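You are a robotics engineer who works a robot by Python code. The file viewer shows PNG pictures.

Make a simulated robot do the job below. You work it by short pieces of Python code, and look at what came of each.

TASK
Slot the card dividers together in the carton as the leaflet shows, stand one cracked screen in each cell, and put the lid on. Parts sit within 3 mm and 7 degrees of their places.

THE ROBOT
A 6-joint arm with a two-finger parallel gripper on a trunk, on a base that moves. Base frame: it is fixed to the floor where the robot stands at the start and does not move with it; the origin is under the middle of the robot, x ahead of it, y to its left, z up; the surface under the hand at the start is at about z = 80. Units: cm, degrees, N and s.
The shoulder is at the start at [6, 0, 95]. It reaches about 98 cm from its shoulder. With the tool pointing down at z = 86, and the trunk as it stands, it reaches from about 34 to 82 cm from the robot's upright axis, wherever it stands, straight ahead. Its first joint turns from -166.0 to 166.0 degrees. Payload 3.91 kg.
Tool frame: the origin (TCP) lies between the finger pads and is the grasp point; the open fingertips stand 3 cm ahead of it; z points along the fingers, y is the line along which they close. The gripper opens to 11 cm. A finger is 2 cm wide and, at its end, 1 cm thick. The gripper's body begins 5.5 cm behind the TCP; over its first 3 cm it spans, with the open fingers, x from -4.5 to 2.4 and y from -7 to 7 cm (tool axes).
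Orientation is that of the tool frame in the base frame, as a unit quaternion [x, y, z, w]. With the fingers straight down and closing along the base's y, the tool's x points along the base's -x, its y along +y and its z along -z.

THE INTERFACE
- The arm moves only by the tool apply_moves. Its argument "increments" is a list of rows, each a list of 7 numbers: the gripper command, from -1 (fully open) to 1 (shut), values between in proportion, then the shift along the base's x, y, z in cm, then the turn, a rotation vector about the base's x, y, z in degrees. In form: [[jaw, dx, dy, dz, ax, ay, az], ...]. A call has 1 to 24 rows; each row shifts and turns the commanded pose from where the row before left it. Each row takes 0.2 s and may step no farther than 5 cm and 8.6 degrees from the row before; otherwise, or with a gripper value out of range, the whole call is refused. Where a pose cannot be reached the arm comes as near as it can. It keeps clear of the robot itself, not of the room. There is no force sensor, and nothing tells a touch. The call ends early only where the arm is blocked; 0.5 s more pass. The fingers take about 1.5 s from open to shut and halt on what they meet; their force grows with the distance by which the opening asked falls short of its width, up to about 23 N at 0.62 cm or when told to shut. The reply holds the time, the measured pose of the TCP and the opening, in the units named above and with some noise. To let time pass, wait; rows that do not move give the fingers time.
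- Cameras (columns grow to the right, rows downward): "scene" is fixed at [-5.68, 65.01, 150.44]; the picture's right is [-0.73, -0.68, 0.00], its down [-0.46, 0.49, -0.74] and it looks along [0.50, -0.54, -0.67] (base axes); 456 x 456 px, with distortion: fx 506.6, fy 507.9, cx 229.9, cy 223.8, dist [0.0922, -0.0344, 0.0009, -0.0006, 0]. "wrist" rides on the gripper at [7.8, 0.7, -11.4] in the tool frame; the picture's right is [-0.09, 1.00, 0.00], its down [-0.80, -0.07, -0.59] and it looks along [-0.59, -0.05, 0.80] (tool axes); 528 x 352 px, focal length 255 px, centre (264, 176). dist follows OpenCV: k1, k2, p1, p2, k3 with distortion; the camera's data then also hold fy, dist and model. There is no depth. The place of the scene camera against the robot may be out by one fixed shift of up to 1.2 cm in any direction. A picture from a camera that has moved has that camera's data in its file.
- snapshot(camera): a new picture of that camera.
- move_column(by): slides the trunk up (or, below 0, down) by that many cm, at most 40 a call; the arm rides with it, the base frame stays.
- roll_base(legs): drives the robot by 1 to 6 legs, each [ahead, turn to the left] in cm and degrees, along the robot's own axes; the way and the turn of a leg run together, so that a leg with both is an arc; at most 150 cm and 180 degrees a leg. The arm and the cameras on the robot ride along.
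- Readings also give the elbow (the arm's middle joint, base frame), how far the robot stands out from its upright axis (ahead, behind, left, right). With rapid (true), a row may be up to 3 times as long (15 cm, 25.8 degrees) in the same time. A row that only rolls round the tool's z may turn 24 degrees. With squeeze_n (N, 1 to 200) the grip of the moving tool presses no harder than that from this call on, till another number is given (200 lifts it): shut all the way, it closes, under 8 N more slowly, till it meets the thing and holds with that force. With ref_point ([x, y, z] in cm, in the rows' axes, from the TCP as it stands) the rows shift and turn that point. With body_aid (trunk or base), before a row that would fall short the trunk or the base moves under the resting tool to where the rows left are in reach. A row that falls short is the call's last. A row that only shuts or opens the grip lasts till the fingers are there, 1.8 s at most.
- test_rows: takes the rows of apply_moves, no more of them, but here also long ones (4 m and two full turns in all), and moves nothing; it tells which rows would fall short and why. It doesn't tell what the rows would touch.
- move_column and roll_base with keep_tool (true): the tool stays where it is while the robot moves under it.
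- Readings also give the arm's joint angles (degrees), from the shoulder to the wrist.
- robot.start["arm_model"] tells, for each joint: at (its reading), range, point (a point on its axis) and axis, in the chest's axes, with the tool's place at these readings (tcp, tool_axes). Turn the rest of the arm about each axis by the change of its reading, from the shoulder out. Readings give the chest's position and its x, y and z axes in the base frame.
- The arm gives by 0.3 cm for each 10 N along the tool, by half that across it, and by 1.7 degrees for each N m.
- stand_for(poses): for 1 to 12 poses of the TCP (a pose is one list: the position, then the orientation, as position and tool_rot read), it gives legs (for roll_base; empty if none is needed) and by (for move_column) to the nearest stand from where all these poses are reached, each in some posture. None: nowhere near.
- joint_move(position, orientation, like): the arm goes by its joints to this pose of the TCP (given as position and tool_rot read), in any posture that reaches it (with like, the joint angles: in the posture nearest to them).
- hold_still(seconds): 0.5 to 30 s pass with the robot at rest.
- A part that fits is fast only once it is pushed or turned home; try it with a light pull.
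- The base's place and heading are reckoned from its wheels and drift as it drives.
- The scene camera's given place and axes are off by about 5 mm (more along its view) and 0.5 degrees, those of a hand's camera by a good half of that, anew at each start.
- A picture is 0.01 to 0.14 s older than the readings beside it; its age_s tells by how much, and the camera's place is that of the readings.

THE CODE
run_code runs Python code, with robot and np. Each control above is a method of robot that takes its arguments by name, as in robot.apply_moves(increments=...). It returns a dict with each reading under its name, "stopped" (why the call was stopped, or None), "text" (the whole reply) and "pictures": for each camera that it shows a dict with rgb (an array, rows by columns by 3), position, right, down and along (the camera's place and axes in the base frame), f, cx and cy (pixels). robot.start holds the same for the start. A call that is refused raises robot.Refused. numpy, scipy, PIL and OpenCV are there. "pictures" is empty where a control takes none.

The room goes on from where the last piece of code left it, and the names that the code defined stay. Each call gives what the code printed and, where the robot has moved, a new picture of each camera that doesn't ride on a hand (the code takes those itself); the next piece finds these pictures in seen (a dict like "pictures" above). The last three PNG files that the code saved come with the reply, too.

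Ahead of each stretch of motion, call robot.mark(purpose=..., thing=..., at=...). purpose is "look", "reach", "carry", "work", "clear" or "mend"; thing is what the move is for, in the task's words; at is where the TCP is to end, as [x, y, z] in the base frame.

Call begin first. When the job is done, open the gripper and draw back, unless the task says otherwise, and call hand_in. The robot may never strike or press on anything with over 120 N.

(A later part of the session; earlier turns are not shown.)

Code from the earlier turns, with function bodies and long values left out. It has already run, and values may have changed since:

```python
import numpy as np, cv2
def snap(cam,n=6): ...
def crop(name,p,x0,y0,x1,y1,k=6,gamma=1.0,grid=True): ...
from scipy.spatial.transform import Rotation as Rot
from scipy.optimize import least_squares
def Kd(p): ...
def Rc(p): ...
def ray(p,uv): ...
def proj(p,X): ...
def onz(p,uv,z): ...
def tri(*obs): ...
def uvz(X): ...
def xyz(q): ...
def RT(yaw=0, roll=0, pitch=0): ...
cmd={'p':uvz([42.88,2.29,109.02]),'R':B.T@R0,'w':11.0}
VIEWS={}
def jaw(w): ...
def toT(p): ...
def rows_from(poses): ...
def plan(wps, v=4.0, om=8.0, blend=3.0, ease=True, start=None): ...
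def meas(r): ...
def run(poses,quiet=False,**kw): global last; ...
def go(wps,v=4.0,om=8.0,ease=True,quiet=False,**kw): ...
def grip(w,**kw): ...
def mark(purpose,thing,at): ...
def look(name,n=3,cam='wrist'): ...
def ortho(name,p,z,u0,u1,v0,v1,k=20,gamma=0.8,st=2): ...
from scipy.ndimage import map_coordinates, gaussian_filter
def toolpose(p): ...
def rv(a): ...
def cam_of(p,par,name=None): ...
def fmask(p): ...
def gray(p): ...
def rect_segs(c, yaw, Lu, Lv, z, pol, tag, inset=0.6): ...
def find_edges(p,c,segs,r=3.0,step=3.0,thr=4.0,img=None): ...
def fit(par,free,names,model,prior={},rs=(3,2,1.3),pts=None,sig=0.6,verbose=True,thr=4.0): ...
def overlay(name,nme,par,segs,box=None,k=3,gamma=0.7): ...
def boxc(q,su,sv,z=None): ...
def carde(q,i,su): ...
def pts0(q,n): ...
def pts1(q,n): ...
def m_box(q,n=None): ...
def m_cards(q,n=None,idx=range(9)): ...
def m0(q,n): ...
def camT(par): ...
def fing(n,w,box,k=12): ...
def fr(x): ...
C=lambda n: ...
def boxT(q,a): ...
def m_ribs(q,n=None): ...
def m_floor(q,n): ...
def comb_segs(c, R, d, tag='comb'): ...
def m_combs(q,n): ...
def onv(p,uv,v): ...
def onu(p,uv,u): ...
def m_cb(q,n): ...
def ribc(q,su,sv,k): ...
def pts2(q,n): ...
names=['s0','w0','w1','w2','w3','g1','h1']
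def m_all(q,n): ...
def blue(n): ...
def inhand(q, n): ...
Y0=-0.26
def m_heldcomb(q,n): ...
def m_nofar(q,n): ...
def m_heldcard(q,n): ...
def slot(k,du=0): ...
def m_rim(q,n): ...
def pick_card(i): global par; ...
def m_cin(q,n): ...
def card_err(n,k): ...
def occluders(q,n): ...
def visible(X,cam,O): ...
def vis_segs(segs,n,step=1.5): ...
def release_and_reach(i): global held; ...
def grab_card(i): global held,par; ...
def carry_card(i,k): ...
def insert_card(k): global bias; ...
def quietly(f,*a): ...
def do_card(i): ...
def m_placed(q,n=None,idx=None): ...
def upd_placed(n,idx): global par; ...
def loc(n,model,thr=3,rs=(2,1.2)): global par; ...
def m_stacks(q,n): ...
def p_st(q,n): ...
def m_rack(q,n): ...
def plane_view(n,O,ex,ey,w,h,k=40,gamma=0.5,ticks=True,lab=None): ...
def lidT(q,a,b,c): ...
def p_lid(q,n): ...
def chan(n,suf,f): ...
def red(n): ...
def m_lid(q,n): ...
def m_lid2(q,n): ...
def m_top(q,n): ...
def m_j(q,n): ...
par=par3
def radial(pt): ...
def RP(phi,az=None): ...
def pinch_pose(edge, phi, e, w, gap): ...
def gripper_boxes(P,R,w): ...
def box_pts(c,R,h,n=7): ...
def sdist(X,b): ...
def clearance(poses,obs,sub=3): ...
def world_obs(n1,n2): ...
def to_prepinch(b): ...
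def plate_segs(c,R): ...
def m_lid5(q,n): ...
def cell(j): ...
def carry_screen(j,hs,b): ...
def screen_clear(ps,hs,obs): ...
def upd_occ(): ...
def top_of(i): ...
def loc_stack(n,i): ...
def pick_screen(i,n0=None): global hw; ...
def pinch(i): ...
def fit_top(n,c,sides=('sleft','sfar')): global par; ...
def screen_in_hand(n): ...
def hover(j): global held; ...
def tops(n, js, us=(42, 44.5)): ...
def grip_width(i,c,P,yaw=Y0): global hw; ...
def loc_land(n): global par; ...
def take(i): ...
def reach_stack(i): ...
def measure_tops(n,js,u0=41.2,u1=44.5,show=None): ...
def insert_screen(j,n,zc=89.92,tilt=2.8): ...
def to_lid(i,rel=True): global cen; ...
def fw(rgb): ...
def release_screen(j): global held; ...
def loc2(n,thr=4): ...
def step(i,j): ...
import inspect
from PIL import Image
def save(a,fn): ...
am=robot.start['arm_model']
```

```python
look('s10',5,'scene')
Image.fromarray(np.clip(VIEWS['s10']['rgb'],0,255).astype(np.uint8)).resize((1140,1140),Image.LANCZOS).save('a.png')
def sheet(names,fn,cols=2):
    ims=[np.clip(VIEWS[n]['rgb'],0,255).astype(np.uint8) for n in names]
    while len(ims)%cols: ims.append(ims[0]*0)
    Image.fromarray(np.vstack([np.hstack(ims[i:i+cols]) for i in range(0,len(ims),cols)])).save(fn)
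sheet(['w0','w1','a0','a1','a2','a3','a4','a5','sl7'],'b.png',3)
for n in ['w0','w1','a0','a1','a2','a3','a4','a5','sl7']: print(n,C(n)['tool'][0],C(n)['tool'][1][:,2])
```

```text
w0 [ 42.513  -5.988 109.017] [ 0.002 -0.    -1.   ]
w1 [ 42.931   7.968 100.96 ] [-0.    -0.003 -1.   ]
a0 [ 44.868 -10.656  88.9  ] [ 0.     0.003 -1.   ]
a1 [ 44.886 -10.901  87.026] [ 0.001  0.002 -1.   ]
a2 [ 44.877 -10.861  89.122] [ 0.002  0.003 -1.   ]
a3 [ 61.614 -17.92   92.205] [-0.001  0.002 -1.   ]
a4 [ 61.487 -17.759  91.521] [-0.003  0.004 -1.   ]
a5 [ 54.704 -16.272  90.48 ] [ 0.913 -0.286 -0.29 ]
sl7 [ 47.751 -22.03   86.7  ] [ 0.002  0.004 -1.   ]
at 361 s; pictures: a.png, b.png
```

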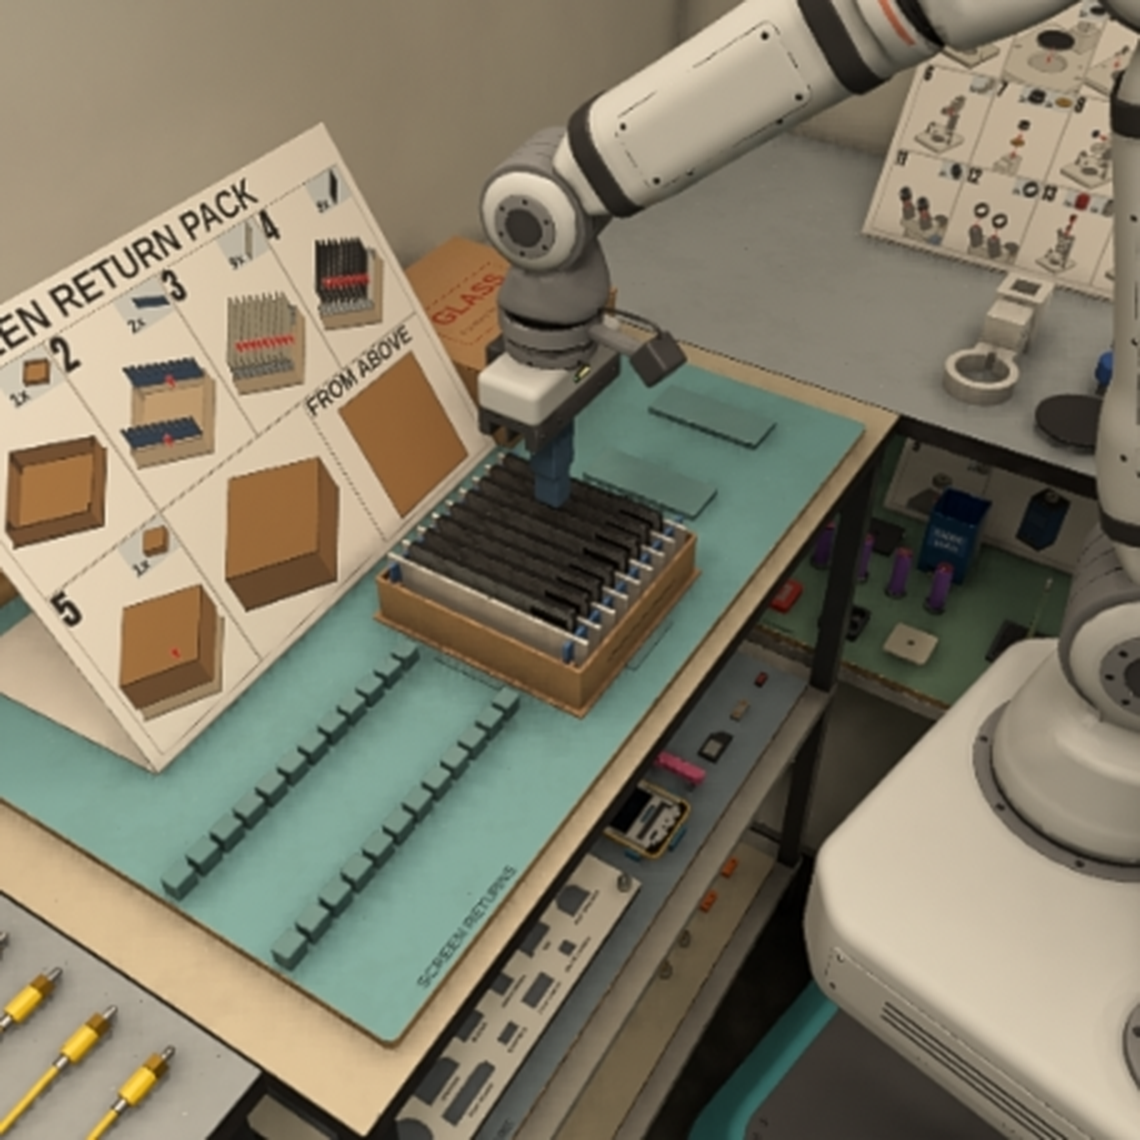

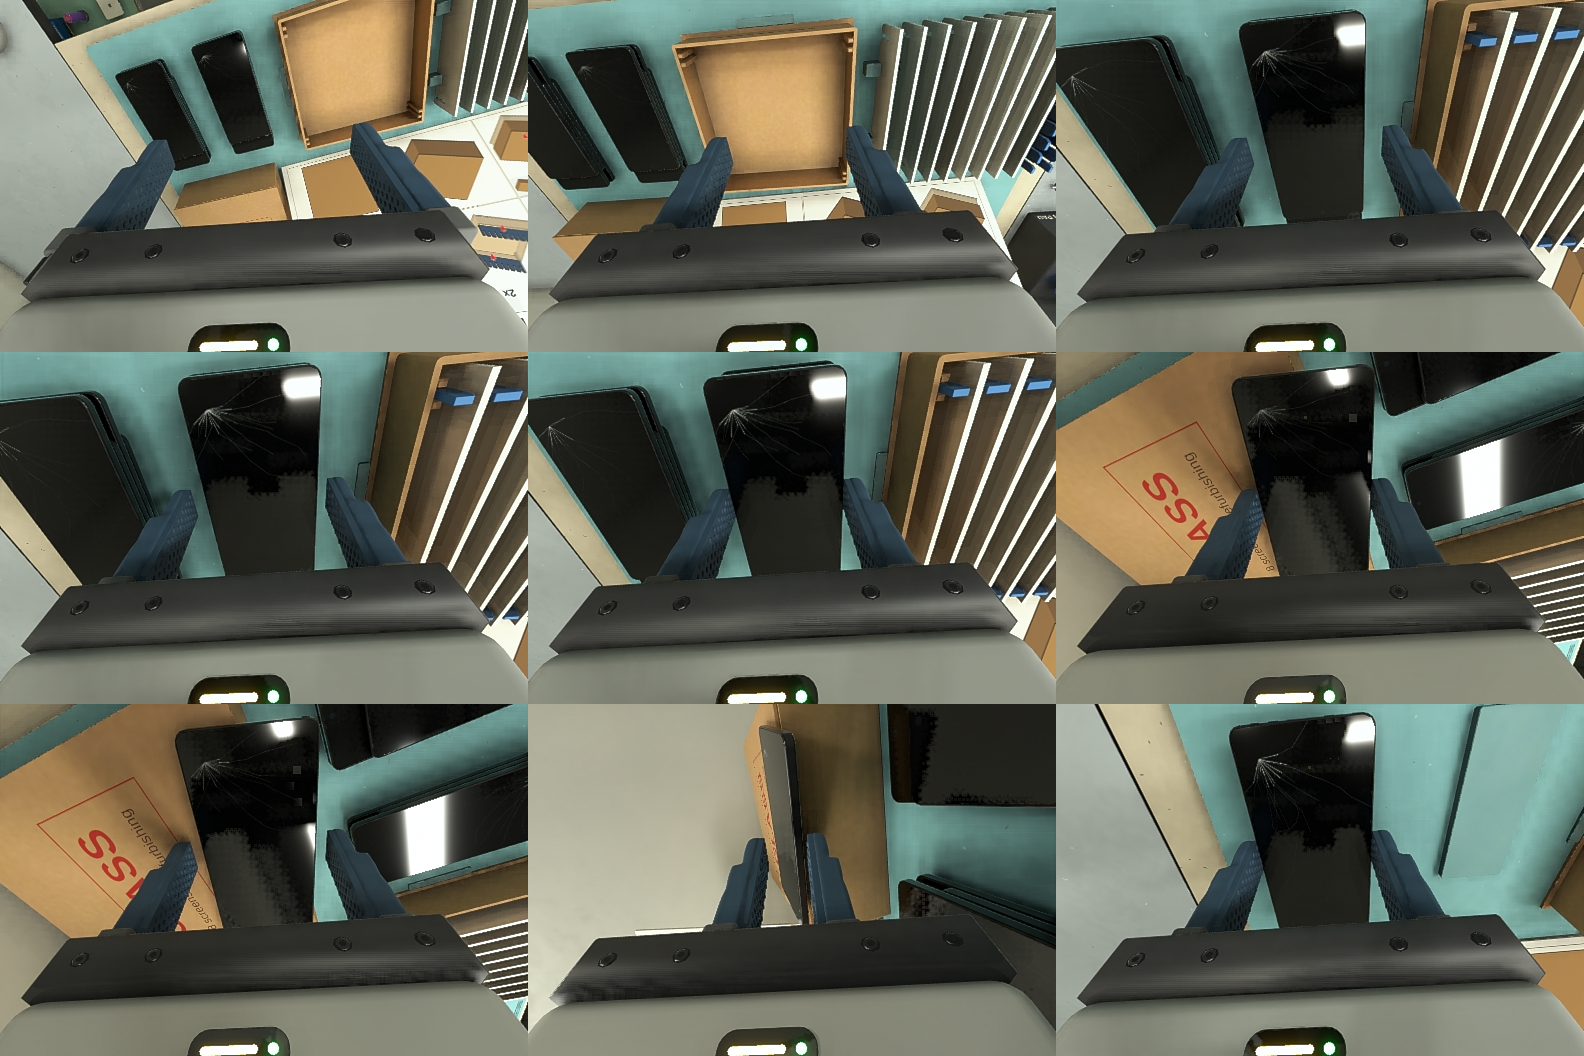

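```python
AT=np.array(am['at']); PT=np.array(am['point']); AXS=np.array(am['axis']); TCP0=np.array(am['tcp']); TA=np.array(am['tool_axes']).T
def fk(J,chest=(0,0,94.95),pts=False):
    R=np.eye(3); t=np.zeros(3); out=[]
    for i in range(7):
        out.append(R@PT[i]+t+chest)
        if i==2: continue
        Q=Rot.from_rotvec(AXS[i]/np.linalg.norm(AXS[i])*np.radians(J[i]-AT[i])).as_matrix()
        t=t+R@(PT[i]-Q@PT[i]); R=R@Q
    P=R@TCP0+t+chest
    return (P,R@TA,out) if pts else (P,R@TA)
print(fk(last['joint angles'])[0],last['position'])
Ruv=np.array([uvz([1,0,0]),uvz([0,1,0]),uvz([0,0,1])]).T; print(Ruv)
def ik(Pu,Ru,J0,chest=(0,0,94.95)):
    P=Ruv.T@np.array(Pu,float); R=Ruv.T@Ru; idx=[0,1,3,4,5,6]
    def f(x):
        J=np.zeros(7); J[idx]=x; p,r=fk(J,np.array(chest)); return np.r_[p-P,Rot.from_matrix(r@R.T).as_rotvec(degrees=True)*0.3]
    s=least_squares(f,np.array(J0,float)[idx]); J=np.zeros(7); J[idx]=s.x
    return J,np.abs(s.fun).max()
print(ik(cmd['p'],cmd['R'],last['joint angles']))
def side(az,phi,camleft=True,roll=0):
    # tool points along azimuth az, pitched phi down; fingers close up/down; camera (+x) on the left or right
    a,p=np.radians([az,phi]); z=np.array([np.cos(a)*np.cos(p),np.sin(a)*np.cos(p),-np.sin(p)])
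    x=np.array([-np.sin(a),np.cos(a),0])*(1 if camleft else -1); return np.c_[x,np.cross(z,x),z]
print(RP(17,-17.4)); print(side(-17.4,17))
for nm,P,az in [('right mid',[69.4,-31.2,85.5],90),('right near',[62,-31.2,85.5],90),('right fwd',[56,-31.2,85.5],90),('right fwd mid',[63,-31.2,85.5],90),('yaw-15',[62,-31.2,85.5],75),('yaw-25',[62,-31.2,85.5],65),('yaw-25 mid',[66,-31.2,85.5],65),('carton mid',[47.5,-4.6,87.5],90),('carton near',[41,-4.6,87.5],90),('carton near hi',[41,-4.6,94],90)]:
    for dz in (0,10,20):
        J,e=ik(P,side(az,15),[40,30,0,80,-90,100,0],(0,0,94.95+dz)); print(nm,dz,np.round(J),round(e,2))
```

```text
[45.255 13.594 93.332] [45.25, 13.6, 93.29]
[[ 0.981  0.193  0.   ]
 [-0.193  0.981  0.   ]
 [ 0.     0.     1.   ]]
(array([-18.739,   9.292,   0.   , 119.686,   0.007,  51.027,   7.897]), np.float64(3.552713678800501e-14))
[[-0.299 -0.279  0.913]
 [-0.954  0.087 -0.286]
 [ 0.    -0.956 -0.292]]
[[ 0.299  0.279  0.913]
 [ 0.954 -0.087 -0.286]
 [ 0.     0.956 -0.292]]
right mid 0 [ 28.  87.   0.  11.  66. 118. -21.] 1.65
right mid 10 [ 28.  94.   0.  11.  62. 113. -28.] 2.08
right mid 20 [ 28. 101.   0.  11.  59. 106. -35.] 2.94
right near 0 [ 31.  75.   0.  39.  56. 119. -38.] 0.0
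right near 10 [ 31.  87.   0.  30.  55. 118. -41.] 0.0
right near 20 [ 31. 102.   0.  11.  56. 117. -38.] 0.61
right fwd 0 [ 34.  65.   0.  59.  49. 115. -50.] 0.0
right fwd 10 [ 34.  76.   0.  54.  47. 111. -54.] 0.0
right fwd 20 [ 34.  89.   0.  41.  47. 111. -55.] 0.0
right fwd mid 0 [ 30.  77.   0.  33.  57. 120. -35.] 0.0
right fwd mid 10 [ 30.  91.   0.  20.  57. 120. -36.] 0.0
right fwd mid 20 [ 30. 102.   0.  11.  56. 115. -38.] 0.9
yaw-15 0 [ 33.  65.   0.  58.  61. 104. -41.] 0.0
yaw-15 10 [ 33.  76.   0.  53.  60. 102. -46.] 0.0
yaw-15 20 [ 33.  89.   0.  41.  59. 101. -47.] 0.0
yaw-25 0 [ 34.  61.   0.  69.  66.  95. -43.] 0.0
yaw-25 10 [ 34.  71.   0.  65.  65.  93. -49.] 0.0
yaw-25 20 [ 34.  83.   0.  55.  65.  92. -51.] 0.0
yaw-25 mid 0 [ 32.  65.   0.  59.  68.  96. -38.] 0.0
yaw-25 mid 10 [ 32.  75.   0.  54.  67.  94. -43.] 0.0
yaw-25 mid 20 [ 32.  89.   0.  42.  67.  93. -44.] 0.0
carton mid 0 [ 18.  38.   0. 115.  58.  89. -67.] 0.0
carton mid 10 [ 18.  51.   0. 112.  58.  83. -75.] 0.0
carton mid 20 [ 18.  65.   0. 106.  59.  80. -81.] 0.0
carton near 0 [ 22.  34.   0. 125.  54.  87. -73.] 0.0
carton near 10 [ 22.  48.   0. 122.  55.  80. -82.] 0.0
carton near 20 [ 22.  63.   0. 115.  56.  76. -89.] 0.0
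carton near hi 0 [ 22.  25.   0. 125.  54.  92. -66.] 0.0
carton near hi 10 [ 22.  39.   0. 125.  54.  84. -76.] 0.0
carton near hi 20 [ 22.  54.   0. 120.  55.  78. -85.] 0.0
at 361 s; pictures: none, as the robot has not moved
```

```python
c=C('s10')
for nm,q,z in [('ring',(392,156),80),('box base',(402,138),80),('box top',(410,116),85),('leaf L',(346,93),80),('leaf R',(444,118),80),('disc',(428,168),80.5),('tab corner',(358,166),80),('mat corner',(345,172),81.27),('wall',(320,55),80)]:
    print(nm,np.round(onz(c,q,z),1))
im=np.clip(VIEWS['s10']['rgb'],0,255).astype(np.uint8)
a=Image.fromarray(im[380:450,120:210]).resize((900,700),Image.BICUBIC); b=Image.fromarray(im[130:200,280:370]).resize((900,700),Image.BICUBIC)
Image.fromarray(np.hstack([np.array(a),np.array(b)])).save('a.png')
im=np.clip(VIEWS['sl7']['rgb'],0,255).astype(np.uint8)
Image.fromarray(im[:240,:260]).resize((1040,960),Image.BICUBIC).save('b.png')
im=np.clip(VIEWS['a5']['rgb'],0,255).astype(np.uint8)
Image.fromarray(im[:240,180:440]).resize((1040,960),Image.BICUBIC).save('c.png')
```

```text
ring [ 27.7 -41.3  80. ]
box base [ 28.2 -50.1  80. ]
box top [ 28.2 -52.5  85. ]
leaf L [ 49.  -64.5  80. ]
leaf R [ 22. -65.  80.]
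disc [ 19.1 -40.1  80.5]
tab corner [ 33.1 -33.3  80. ]
mat corner [ 34.3 -27.8  81.3]
wall [ 65.6 -83.3  80. ]
at 361 s; pictures: a.png, b.png, c.png
```

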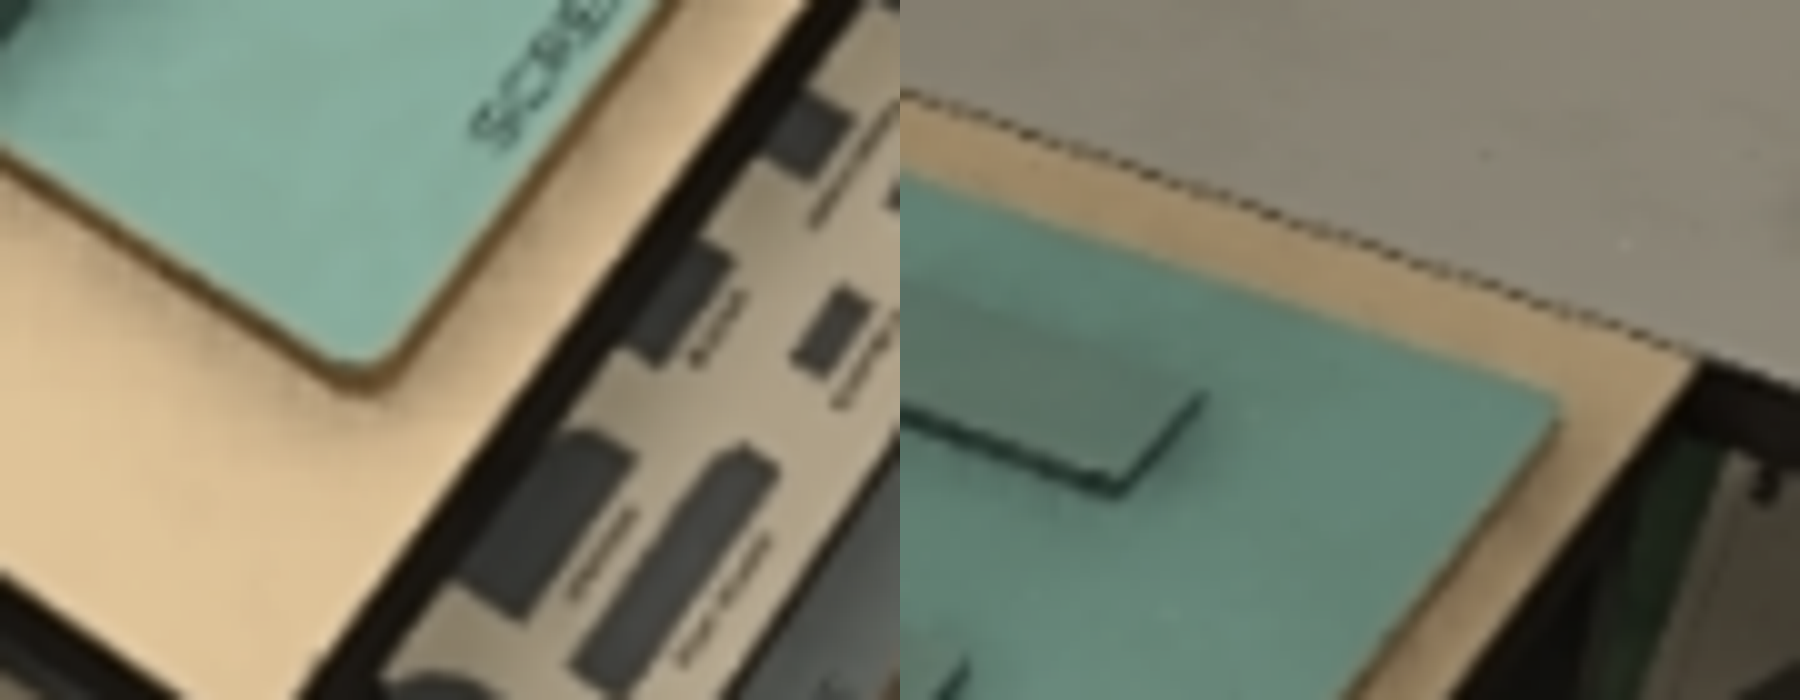

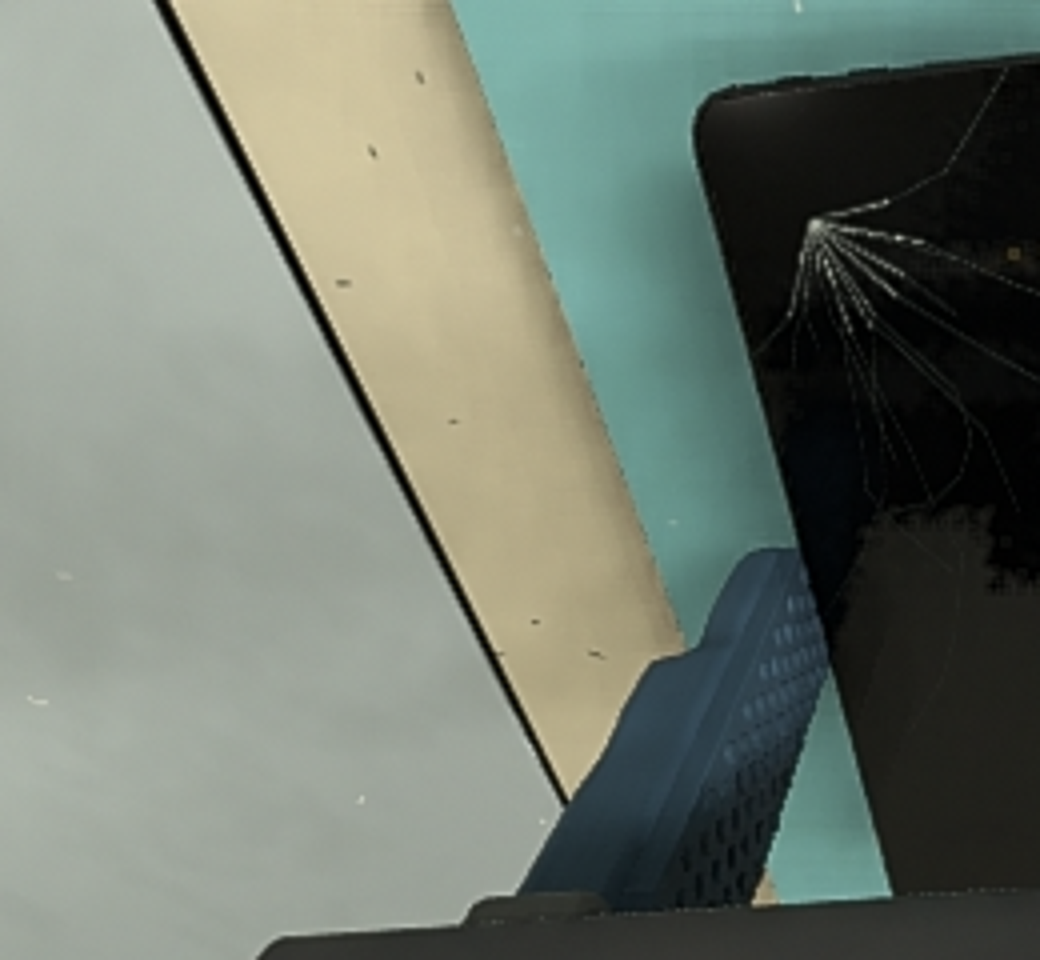

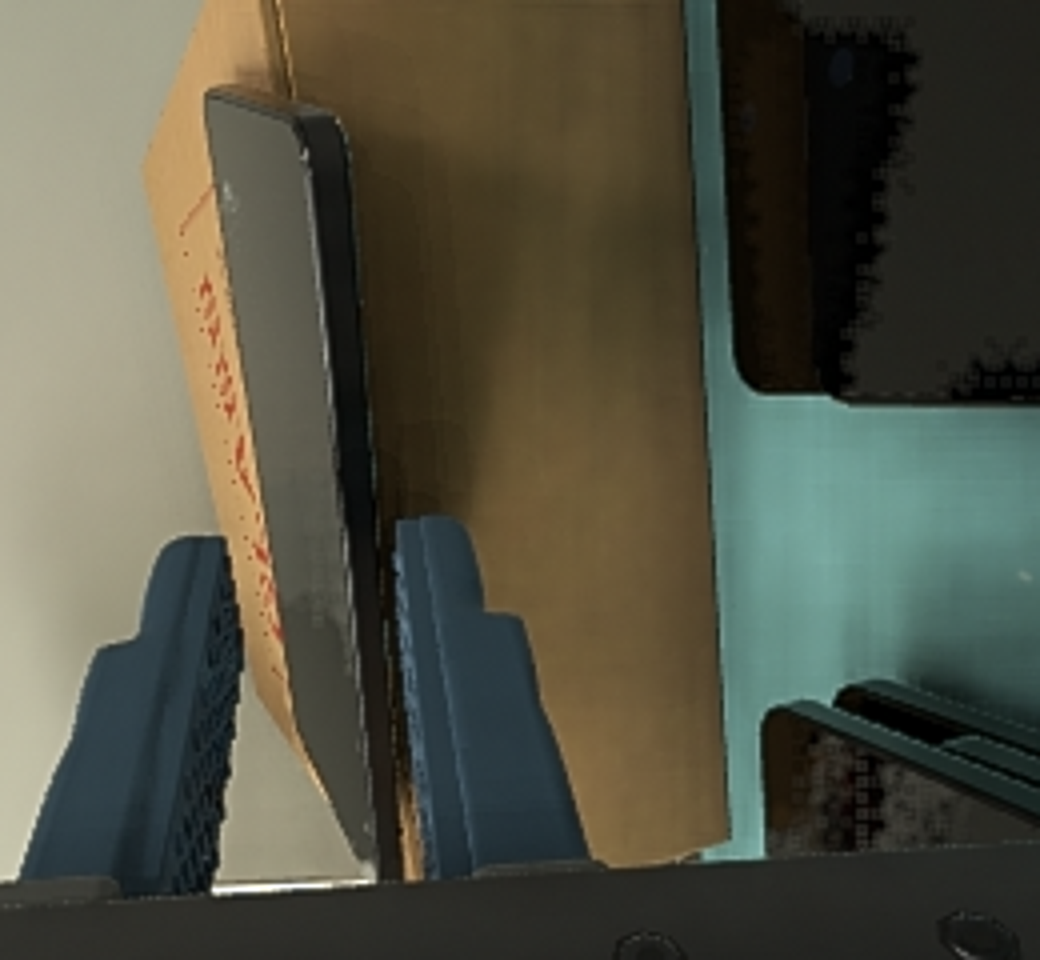

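```python
sn=[n for n in VIEWS if VIEWS[n]['cam']=='scene' and not n.endswith(('r','b'))]
print(len(sn))
avg=np.mean([VIEWS[n]['rgb'] for n in sn],0)
c=C('s10')
A=onz(c,(120+0/10,380+145/10),81.27); B=onz(c,(120+330/10,380+355/10),81.27); D=onz(c,(120+660/10,380+0/10),81.27); print(A,B,D)
def prof(P0,P1,img,cam,zs):
    out=[]
    for z in zs:
        X=np.linspace(P0,P1,60); X[:,2]=z; q=proj(cam,X)
        out.append([map_coordinates(img[...,k],[q[:,1],q[:,0]],order=3).mean() for k in range(3)])
    return np.array(out)
zs=np.arange(82.5,78.9,-0.1)
import matplotlib; matplotlib.use('Agg')
```

```text
26
[41.407 40.862 81.27 ] [35.301 40.85  81.27 ] [34.526 33.939 81.27 ]
Traceback (most recent call last):
  File "code103", line 14, in <module>
    import matplotlib; matplotlib.use('Agg')
    ^^^^^^^^^^^^^^^^^
ModuleNotFoundError: No module named 'matplotlib'
at 361 s; pictures: none, as the robot has not moved
```

```python
def band(P0,P1,img,cam,zs):
    pr=prof(P0,P1,img,cam,zs); return pr
for P0,P1 in [(A+[3,0,0],B+[1,0,0]),(np.array([34.53,38.5,81.27]),np.array([34.53,32,81.27]))]:
    pr=prof(P0,P1,avg,c,zs)
    for z,p in zip(zs,pr): print(round(z,1),np.round(p), end=' | ')
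    print('\n')
```

```text
82.5 [119. 151. 137.] | 82.4 [121. 154. 139.] | 82.3 [124. 156. 141.] | 82.2 [126. 157. 142.] | 82.1 [129. 158. 142.] | 82.0 [131. 159. 142.] | 81.9 [134. 159. 142.] | 81.8 [137. 159. 141.] | 81.7 [140. 158. 139.] | 81.6 [142. 156. 135.] | 81.5 [141. 150. 128.] | 81.4 [136. 140. 117.] | 81.3 [128. 128. 103.] | 81.2 [118. 113.  87.] | 81.1 [107.  98.  71.] | 81.0 [98. 85. 57.] | 80.9 [91. 75. 47.] | 80.8 [89. 71. 42.] | 80.7 [91. 71. 42.] | 80.6 [99. 77. 48.] | 80.5 [110.  88.  58.] | 80.4 [124. 102.  71.] | 80.3 [139. 117.  86.] | 80.2 [153. 130.  99.] | 80.1 [164. 141. 109.] | 80.0 [171. 149. 116.] | 79.9 [175. 153. 119.] | 79.8 [177. 154. 121.] | 79.7 [178. 155. 121.] | 79.6 [179. 156. 121.] | 79.5 [179. 156. 122.] | 79.4 [180. 157. 122.] | 79.3 [182. 158. 123.] | 79.2 [183. 159. 124.] | 79.1 [184. 160. 125.] | 79.0 [185. 161. 126.] | 

82.5 [137. 168. 153.] | 82.4 [142. 172. 156.] | 82.3 [146. 174. 157.] | 82.2 [149. 174. 156.] | 82.1 [151. 173. 154.] | 82.0 [153. 170. 150.] | 81.9 [152. 165. 144.] | 81.8 [148. 156. 133.] | 81.7 [140. 143. 119.] | 81.6 [129. 127. 102.] | 81.5 [118. 111.  84.] | 81.4 [107.  96.  68.] | 81.3 [99. 84. 56.] | 81.2 [95. 77. 48.] | 81.1 [95. 75. 46.] | 81.0 [99. 78. 48.] | 80.9 [107.  85.  55.] | 80.8 [118.  95.  64.] | 80.7 [130. 107.  76.] | 80.6 [141. 118.  87.] | 80.5 [151. 128.  97.] | 80.4 [158. 135. 103.] | 80.3 [162. 140. 108.] | 80.2 [164. 142. 110.] | 80.1 [165. 143. 110.] | 80.0 [166. 144. 111.] | 79.9 [167. 145. 112.] | 79.8 [169. 146. 113.] | 79.7 [171. 148. 114.] | 79.6 [172. 150. 116.] | 79.5 [174. 151. 117.] | 79.4 [176. 153. 118.] | 79.3 [178. 154. 120.] | 79.2 [179. 156. 121.] | 79.1 [181. 157. 122.] | 79.0 [182. 158. 123.] |
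at 361 s; pictures: none, as the robot has not moved
```

```python
for n in VIEWS:
    if VIEWS[n]['cam']=='wrist':
        cc=C(n)
        if cc['position'][1]<-3: print(n,np.round(cc['position'],1),np.round(cc['along'],2),'d_'+n in par, end=' ; ')
```

```text
w0 [ 35.1  -3.6 120. ] [ 0.57 -0.16 -0.81] True ; h1 [ 54.   -3.6 104.8] [ 0.06  0.59 -0.81] True ; h2 [ 54.3  -3.8 104.4] [ 0.05  0.59 -0.81] True ; h4 [ 54.1  -3.8 100.1] [ 0.06  0.59 -0.81] True ; h5 [ 54.2  -3.8 100.4] [ 0.06  0.59 -0.81] True ; h6 [ 54.2  -3.9 100.1] [ 0.06  0.59 -0.81] True ; h7 [ 54.1  -3.9 100.3] [ 0.06  0.59 -0.81] True ; h8 [ 38.8  -3.7 104.7] [ 0.06  0.59 -0.81] True ; h9 [ 38.9  -3.5 104.6] [ 0.05  0.59 -0.81] True ; h10 [ 39.   -3.5 103.3] [ 0.05  0.58 -0.81] True ; h11 [ 39.   -3.5 100.3] [ 0.05  0.59 -0.81] True ; w0r [ 35.1  -3.6 120. ] [ 0.57 -0.16 -0.81] True ; a0 [37.2 -9.7 99.9] [ 0.59 -0.05 -0.81] True ; a1 [37.2 -9.9 98. ] [ 0.59 -0.05 -0.81] True ; a2 [ 37.1  -9.9 100.1] [ 0.59 -0.05 -0.81] False ; a3 [ 58.4 -25.  103.2] [ 0.22  0.55 -0.81] True ; a4 [ 58.3 -24.9 102.5] [ 0.22  0.55 -0.81] True ; a5 [ 42.1 -20.4  92.8] [ 0.93  0.33 -0.18] True ; a3r [ 58.4 -25.  103.2] [ 0.22  0.55 -0.81] True ; a4r [ 58.3 -24.9 102.5] [ 0.22  0.55 -0.81] True ; a5r [ 42.1 -20.4  92.8] [ 0.93  0.33 -0.18] True ; a6 [ 44.  -21.   92.1] [ 0.93  0.33 -0.18] True ; a7 [ 44.  -21.   93.4] [ 0.93  0.33 -0.19] True ; b0 [39.5 -9.8 99. ] [ 0.59 -0.05 -0.81] True ; sb1 [40.1 -9.5 97.3] [ 0.59 -0.05 -0.81] True ; sc1 [ 58.4 -24.6 102.7] [ 0.22  0.55 -0.81] True ; m0 [ 58.4 -24.9 102.9] [ 0.22  0.55 -0.81] False ; m1 [39.5 -9.4 98.7] [ 0.59 -0.06 -0.81] True ; sl1 [40.2 -9.6 99. ] [ 0.59 -0.05 -0.81] False ; sd1 [ 41.9 -20.5  92.9] [ 0.92  0.33 -0.19] False ; sa2 [37.6 -9.7 98. ] [ 0.59 -0.05 -0.81]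 True ; sb2 [37.5 -9.9 96.7] [ 0.59 -0.05 -0.81] True ; sl2 [37.4 -9.9 98.4] [ 0.59 -0.05 -0.81] False ; sc2 [ 58.3 -24.6 102.6] [ 0.22  0.55 -0.81] True ; sd2 [ 41.7 -20.3  92.7] [ 0.93  0.33 -0.19] False ; sa3 [40.1 -9.6 97.2] [ 0.59 -0.05 -0.81] True ; sb3 [39.8 -9.7 96. ] [ 0.59 -0.05 -0.8 ] True ; sl3 [39.7 -9.9 97.8] [ 0.59 -0.05 -0.8 ] False ; sc3 [ 58.5 -24.5 102.7] [ 0.22  0.55 -0.81] True ; sd3 [ 42.2 -20.3  92.8] [ 0.93  0.33 -0.19] False ; sa4 [ 37.9 -20.8  99.3] [ 0.59 -0.05 -0.81] True ; sb4 [ 37.5 -21.3  97.9] [ 0.59 -0.05 -0.81] True ; sl4 [ 37.7 -21.5  99.5] [ 0.59 -0.05 -0.81] False ; sc4 [ 58.5 -24.4 102.6] [ 0.23  0.55 -0.81] True ; sd4 [ 42.2 -20.4  92.7] [ 0.93  0.33 -0.19] False ; sa5 [ 40.  -21.   98.7] [ 0.59 -0.05 -0.81] True ; sb5 [ 40.  -21.3  97.3] [ 0.59 -0.05 -0.81] True ; sl5 [ 39.9 -21.3  99.1] [ 0.59 -0.05 -0.81] False ; sc5 [ 58.5 -24.3 102.5] [ 0.22  0.55 -0.81] True ; sd5 [ 42.1 -20.2  92.8] [ 0.92  0.33 -0.19] False ; sa6 [ 37.6 -21.   98. ] [ 0.59 -0.05 -0.81] True ; sb6 [ 37.5 -21.1  96.7] [ 0.59 -0.05 -0.81] True ; sl6 [ 37.4 -21.2  98.3] [ 0.59 -0.05 -0.81] False ; sc6 [ 58.6 -24.4 102.6] [ 0.22  0.55 -0.81] True ; sc6b [ 58.7 -24.5 102.7] [ 0.22  0.55 -0.81] True ; sd6 [ 42.1 -20.3  92.7] [ 0.93  0.33 -0.19] False ; sa7 [ 39.9 -20.9  97.4] [ 0.59 -0.05 -0.81] True ; sb7 [ 39.9 -21.2  96. ] [ 0.59 -0.05 -0.81] True ; sl7 [ 40.  -21.1  97.7] [ 0.59 -0.05 -0.81] False ; sc7 [ 58.7 -24.4 102.5] [ 0.22  0.55 -0.81] True ; sd7 [ 42.  -20.3  92.8] [ 0.92  0.33 -0.19] False ;
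at 361 s; pictures: none, as the robot has not moved
```

```python
def planes(n,which):
    c=C(n); 
    if which=='mat':
        m=chan(n,'E',lambda a:a[...,0]*1.0-a[...,1]*0.9); v0,z0,N=-28.8,81.27,np.array([0,-1.,0])
    else:
        m=chan(n,'E',lambda a:a[...,0]); v0,z0,N=-33.6,80.2,np.array([0,1.,0])
    o=find_edges(VIEWS[m],c,[('e',np.array([36.,v0,z0]),np.array([56.,v0,z0]),N)],r=7,thr=6)
    del VIEWS[m]
    return c,o
data={}
for wh in('mat','tab'):
    rows=[]
    for n in ['w0','a0','a1','b0','sb1','sa2','sb2','sa3','sb3','sa4','sb4','sa5','sb5','sa6','sb6','sa7','sb7']:
        c,o=planes(n,wh)
        if len(o)<8: continue
        z0=81.27 if wh=='mat' else 80.2
        X=np.array([onz(c,q,z0) for q in o[:,2:4]])
        v45=X[:,1]-(X[:,0]-45)*np.tan(np.radians(-0.2)); med=np.median(v45); ok=np.abs(v45-med)<0.15
        s=(c['position'][1]-med)/(c['position'][2]-z0)
        rows.append((med,s)); print(wh,n,len(o),ok.sum(),round(med,3),round(s,3),np.round(np.degrees(np.polyfit(X[ok,0],X[ok,1],1)[0]),2),np.round(X[ok,0].mean(),1))
    rows=np.array(rows); k=np.polyfit(rows[:,1],rows[:,0],1); print(wh,'z',z0-k[0],'v',k[1])
```

```text
mat w0 30 30 -29.106 0.659 -0.23 42.9
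mat a0 36 36 -29.169 1.043 -0.32 47.2
mat a1 25 25 -29.209 1.149 -0.28 47.4
mat b0 30 30 -29.153 1.093 -0.3 49.5
mat sb1 15 15 -29.476 1.243 -0.89 51.5
mat sa2 24 24 -29.215 1.166 -0.12 47.9
mat sa3 19 19 -29.222 1.23 -0.19 50.7
mat sa4 26 26 -29.108 0.459 -0.22 42.4
mat sb4 25 25 -29.105 0.467 -0.16 41.6
mat sa5 25 25 -29.098 0.467 -0.28 44.2
mat sb5 24 24 -29.101 0.487 -0.2 44.1
mat sa6 26 26 -29.094 0.481 -0.19 41.7
mat sb6 25 25 -29.102 0.519 -0.25 41.6
mat sa7 26 26 -29.099 0.506 -0.23 44.1
mat sb7 24 24 -29.095 0.535 -0.25 43.7
mat z 81.49976960553941 v -28.980645979627234
tab w0 32 32 -33.546 0.752 -0.16 43.4
tab a0 23 23 -33.69 1.215 -0.23 50.2
tab a1 13 13 -33.679 1.33 -0.29 50.2
tab b0 18 18 -33.644 1.27 -0.26 52.4
tab sb1 9 9 -33.639 1.408 0.25 53.9
tab sa2 11 11 -33.59 1.341 -0.01 50.8
tab sb2 8 8 -33.581 1.438 -0.26 51.3
tab sa3 9 9 -33.377 1.396 -0.07 53.7
tab sa4 39 39 -33.586 0.668 -0.23 43.8
tab sb4 38 38 -33.584 0.692 -0.2 43.3
tab sa5 39 39 -33.581 0.683 -0.22 46.2
tab sb5 39 39 -33.581 0.719 -0.18 45.8
tab sa6 39 39 -33.559 0.703 -0.29 43.5
tab sb6 39 39 -33.578 0.757 -0.28 43.5
tab sa7 39 39 -33.579 0.735 -0.26 45.8
tab sb7 38 38 -33.581 0.783 -0.24 45.7
tab z 80.22093420772394 v -33.56531714187204
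at 361 s; pictures: none, as the robot has not moved
```

```python
mark('reach','lid',[69.4,-17.9,91.3])
go([([56,-7,97.5],RT(Y0),4.0,4.5),([65.5,-18.5,99.3],RT(Y0),8.0,4.0)])
look('L0',5); look('L0s',5,'scene')
save(cv2.resize(VIEWS['L0']['rgb'],None,fx=2.5,fy=2.5,interpolation=cv2.INTER_CUBIC),'a.png')
```

```text
Traceback (most recent call last):
  File "code107", line 2, in <module>
    mark('reach','lid',[69.4,-17.9,91.3])
    ~~~~^^^^^^^^^^^^^^^^^^^^^^^^^^^^^^^^^
  File "code7", line 53, in mark
    def mark(purpose,thing,at): robot.mark(purpose=purpose,thing=thing,at=[round(float(a),2) for a in xyz(at)])
                                                                                                      ~~~^^^^
TypeError: 'numpy.float64' object is not iterable
at 361 s; pictures: none, as the robot has not moved
```

```python
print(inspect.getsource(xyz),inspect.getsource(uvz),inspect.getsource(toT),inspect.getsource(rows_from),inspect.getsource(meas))
import types
used={}
for k,fn in list(globals().items()):
    if isinstance(fn,types.FunctionType) and fn.__globals__ is globals():
        def names(co):
            s=set(co.co_names)
            for x in co.co_consts:
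                if isinstance(x,types.CodeType): s|=names(x)
            return s
        for nme in names(fn.__code__):
            if nme in ('A','B','D','AT','PT','AXS','TA','TCP0','avg','data','sn','zs','im','a','b','c','f','side','save','sheet','planes','rows','X','am','J','P','e','o','s','k','n','z0','p0','pr','P0','P1','med','ok','cc','q','z','p','az','dz','nm','band','prof'): used.setdefault(nme,[]).append(k)
print(used)
```

```text
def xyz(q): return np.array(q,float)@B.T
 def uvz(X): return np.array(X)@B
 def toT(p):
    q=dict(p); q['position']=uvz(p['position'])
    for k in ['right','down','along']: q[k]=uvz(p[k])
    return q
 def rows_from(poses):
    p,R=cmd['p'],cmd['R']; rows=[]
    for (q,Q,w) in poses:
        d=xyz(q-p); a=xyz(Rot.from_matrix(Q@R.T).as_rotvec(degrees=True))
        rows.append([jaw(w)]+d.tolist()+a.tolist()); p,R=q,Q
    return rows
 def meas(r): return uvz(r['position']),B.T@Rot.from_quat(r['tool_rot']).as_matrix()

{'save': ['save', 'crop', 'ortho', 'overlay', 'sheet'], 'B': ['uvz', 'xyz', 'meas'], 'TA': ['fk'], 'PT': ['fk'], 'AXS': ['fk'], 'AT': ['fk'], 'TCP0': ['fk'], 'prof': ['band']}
at 361 s; pictures: none, as the robot has not moved
```

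```python
B=Ruv.T.copy(); print(B,np.degrees(np.arctan2(B[1,0],B[0,0])))
pm,Rm=meas(last); print(pm-cmd['p'])
assert np.abs(pm-cmd['p']).max()<0.4
mark('reach','lid',[69.4,-17.9,91.3])
go([([56,-7,97.5],RT(Y0),4.0,4.5),([65.5,-18.5,99.3],RT(Y0),8.0,4.0)])
look('L0',5); look('L0s',5,'scene')
save(cv2.resize(VIEWS['L0']['rgb'],None,fx=2.5,fy=2.5,interpolation=cv2.INTER_CUBIC),'a.png')
```

```text
[[ 0.981 -0.193  0.   ]
 [ 0.193  0.981  0.   ]
 [ 0.     0.     1.   ]] 11.1
[0.172 0.304 0.29 ]
t 363.0 at [ 65.492 -18.25   99.41 ] err [-0.008  0.25   0.11 ] rot err [ 0.342 -0.034  0.068] w 8.04 J [5.0, 33.8, 0.0, 71.4, 0.3, 74.9, -16.1]
at 363 s; pictures: scene, a.png
```

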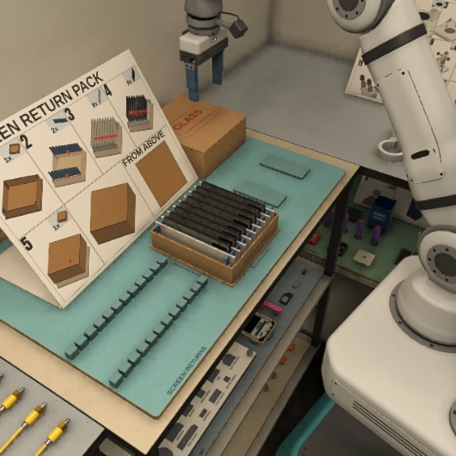

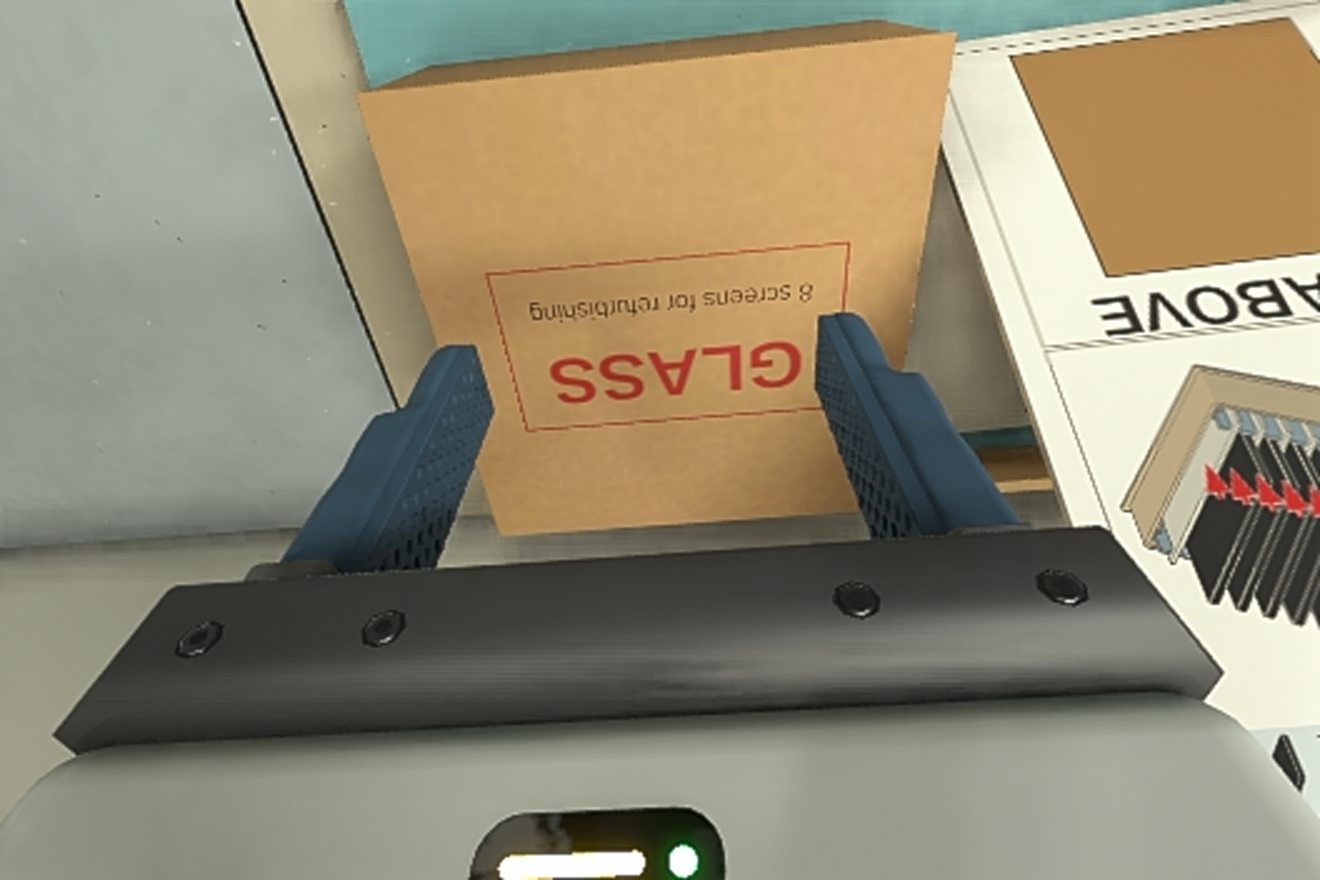

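```python
find_edges_old=find_edges
def find_edges(p,c,segs,r=3.0,step=3.0,thr=4.0,img=None):
    i_old=[i for i,s in enumerate(segs) if s[3] is not None]; out=[]
    if i_old:
        o=find_edges_old(p,c,[segs[i] for i in i_old],r,step,thr,img)
        if len(o): o[:,0]=np.array(i_old)[o[:,0].astype(int)]; out+=list(o)
    gray(p); I=p['rgb'].astype(np.float32); H,Wd=I.shape[:2]; ds=np.arange(-r-.5,r+.501,0.25)
    for si,(nm,A_,B_,N) in enumerate(segs):
        if N is not None: continue
        if min((np.array([A_,B_])-c['position'])@c['along'])<3: continue
        ab=proj(c,[A_,B_]); L=np.linalg.norm(ab[1]-ab[0]); n=int(min(max(1,L/step),60))
        ts=(np.arange(n)+.5)/n; X=A_+ts[:,None]*(B_-A_); q=proj(c,X)
        tg=proj(c,X+1e-3*(B_-A_))-q; tg/=np.linalg.norm(tg,axis=1)[:,None]; nr=np.c_[-tg[:,1],tg[:,0]]
        for t,x,nn,tt in zip(ts,q,nr,tg):
            if not(3<x[0]<Wd-4 and 3<x[1]<H-4) or p['mask'][int(x[1]),int(x[0])]: continue
            oo=np.array([-1.5,-.5,.5,1.5])[:,None]; yy=x[1]+ds*nn[1]+oo*tt[1]; xx=x[0]+ds*nn[0]+oo*tt[0]
            pr=np.stack([map_coordinates(I[...,k],[yy,xx],order=1).mean(0) for k in range(3)],1)
            gr=np.linalg.norm(pr[4:]-pr[:-4],axis=1)/1.7; gr=np.convolve(gr,[.25,.5,.25],'same'); i=np.argmax(gr)
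            if i<1 or i>len(gr)-2 or gr[i]<thr: continue
            o=0.5*(gr[i-1]-gr[i+1])/(gr[i-1]-2*gr[i]+gr[i+1]-1e-9)
            out.append((si,t,*(x+nn*(ds[i+2]+o*.25)),*nn))
    return np.array(out).reshape(-1,6)
def box_edges(c0,R,dims,campos,tag='',inset=0.4,split=1):
    # c0: centre of the top face; visible edges of a box hanging below it
    T=lambda a,b,h: c0+R@[a*dims[0]/2,b*dims[1]/2,-h*dims[2]]
    loc_=R.T@(campos-c0); vis={'n':loc_[0]<-dims[0]/2,'f':loc_[0]>dims[0]/2,'r':loc_[1]<-dims[1]/2,'l':loc_[1]>dims[1]/2,'t':loc_[2]>0,'b':False}
    E=[]
    for fz,h in(('t',0),('b',1)):
        E+=[(fz+'n',T(-1,-1,h),T(-1,1,h)),(fz+'f',T(1,-1,h),T(1,1,h)),(fz+'r',T(-1,-1,h),T(1,-1,h)),(fz+'l',T(-1,1,h),T(1,1,h))]
    for a,fa in((-1,'n'),(1,'f')):
        for b,fb in((-1,'r'),(1,'l')): E.append((fa+fb,T(a,b,0),T(a,b,1)))
    out=[]
    for nm,P_,Q_ in E:
        d=(Q_-P_)/np.linalg.norm(Q_-P_); out.append((tag+nm,P_+inset*d,Q_-inset*d,None,vis[nm[0]] or vis[nm[1]]))
    return out
def lid_segs(q,key,sel):
    l=q[key]; E=box_edges(l[:3],rv(l[3:]),q['lidd'],np.zeros(3)); D_={e[0]:e for e in E}; out=[]
    for s in sel:
        nm,a,b=(s,0,1) if isinstance(s,str) else s
        e=D_[nm]; out.append((nm,e[1]+a*(e[2]-e[1]),e[1]+b*(e[2]-e[1]),None))
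    return out
par['l0']=np.array([69.45,-17.75,88.45,0,0,-0.2]); par['lidd']=np.array([18.9,18.1,7.15])
SEL={'L0':['tn',('tf',0,.85),'tr','tl',('bn',0.03,0.97)],'L0s':['tn','tr',('tf',0,.4),'nr',('bn',0,.9),('nl',0,.6),('tl',0,.15)]}
m_l0=lambda q,n: lid_segs(q,'l0',SEL[n])
o1=overlay(None,'L0',par,m_l0(par,'L0'),k=3); o2=overlay(None,'L0s',par,m_l0(par,'L0s'),box=(140,80,272,190),k=8)
Image.fromarray(o1).save('a.png'); Image.fromarray(o2).save('b.png')
```

```text
at 363 s; pictures: a.png, b.png
```

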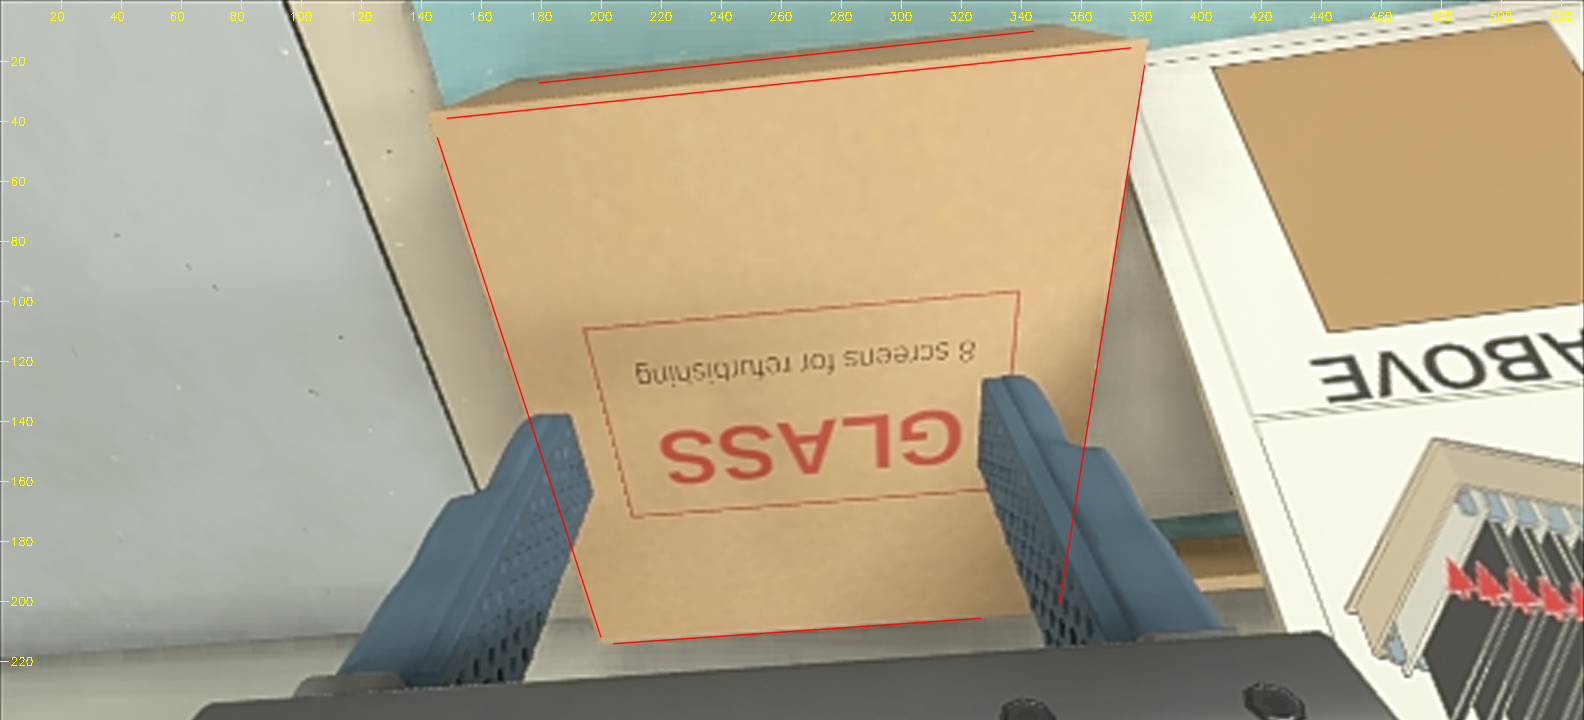

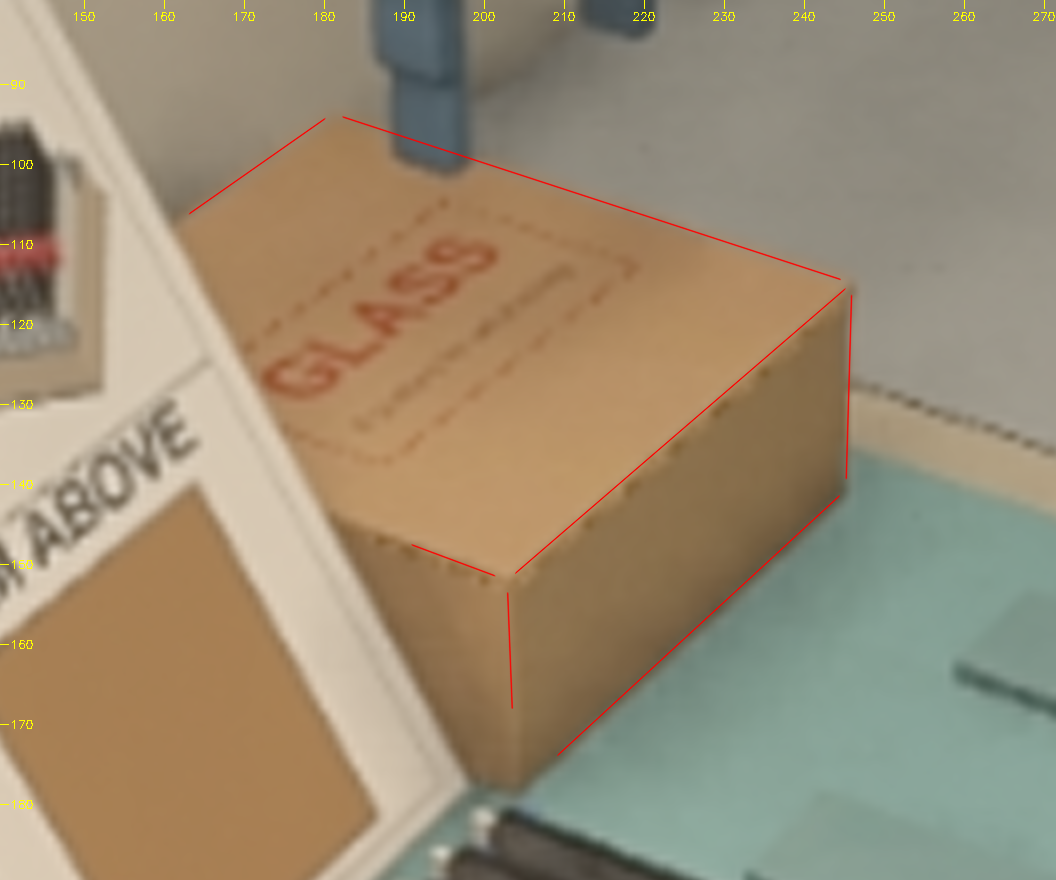

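```python
go([([69.2,-18.1,93.0],RT(Y0),8.0,3.0),([69.3,-18.1,91.7],RT(Y0),8.0,1.0)])
look('L1',5); look('L1s',5,'scene')
SEL['L1']=['tr','tl']
par['d_L0']=np.zeros(6); par['d_L1']=np.zeros(6)
pri={'l0':(np.array([69.4,-17.75,88.45,0,0,-0.2]),np.array([1,1,1,.05,.05,1.])),'lidd':(np.array([18.9,18.1,7.15]),np.array([1,1,.1]))}
par=fit(par,['l0','lidd','d_L0','d_L1'],['L0','L1'],m_l0,pri,rs=(4,2,1.3),thr=3)
print(par['l0'],par['lidd'],par['d_L0'],par['d_L1'],fit.sd['l0'],fit.sd['lidd']); print(C('L1')['tool'][0],cmd['p'])
overlay('a.png','L1',par,m_l0(par,'L1')+lid_segs(par,'l0',['tf','tn']),k=3)
```

```text
t 364.5 at [ 69.481 -17.861  91.91 ] err [0.181 0.239 0.21 ] rot err [ 0.217 -0.137  0.068] w 8.04 J [3.7, 42.4, 0.0, 68.1, 0.2, 69.4, -14.8]
{'L0': (170, 0.13), 'L1': (64, 0.18)}
[ 69.286 -17.788  88.601   0.001  -0.009  -0.242] [18.958 18.067  7.143] [0.    0.007 0.002 0.007 0.005 0.009] [-0.    -0.007 -0.002 -0.004  0.012 -0.007] [0.448 0.028 0.123 0.05  0.044 0.069] [0.895 0.121 0.089]
[ 69.506 -17.885  91.99 ] [ 69.3 -18.1  91.7]
at 364 s; pictures: scene, a.png
```

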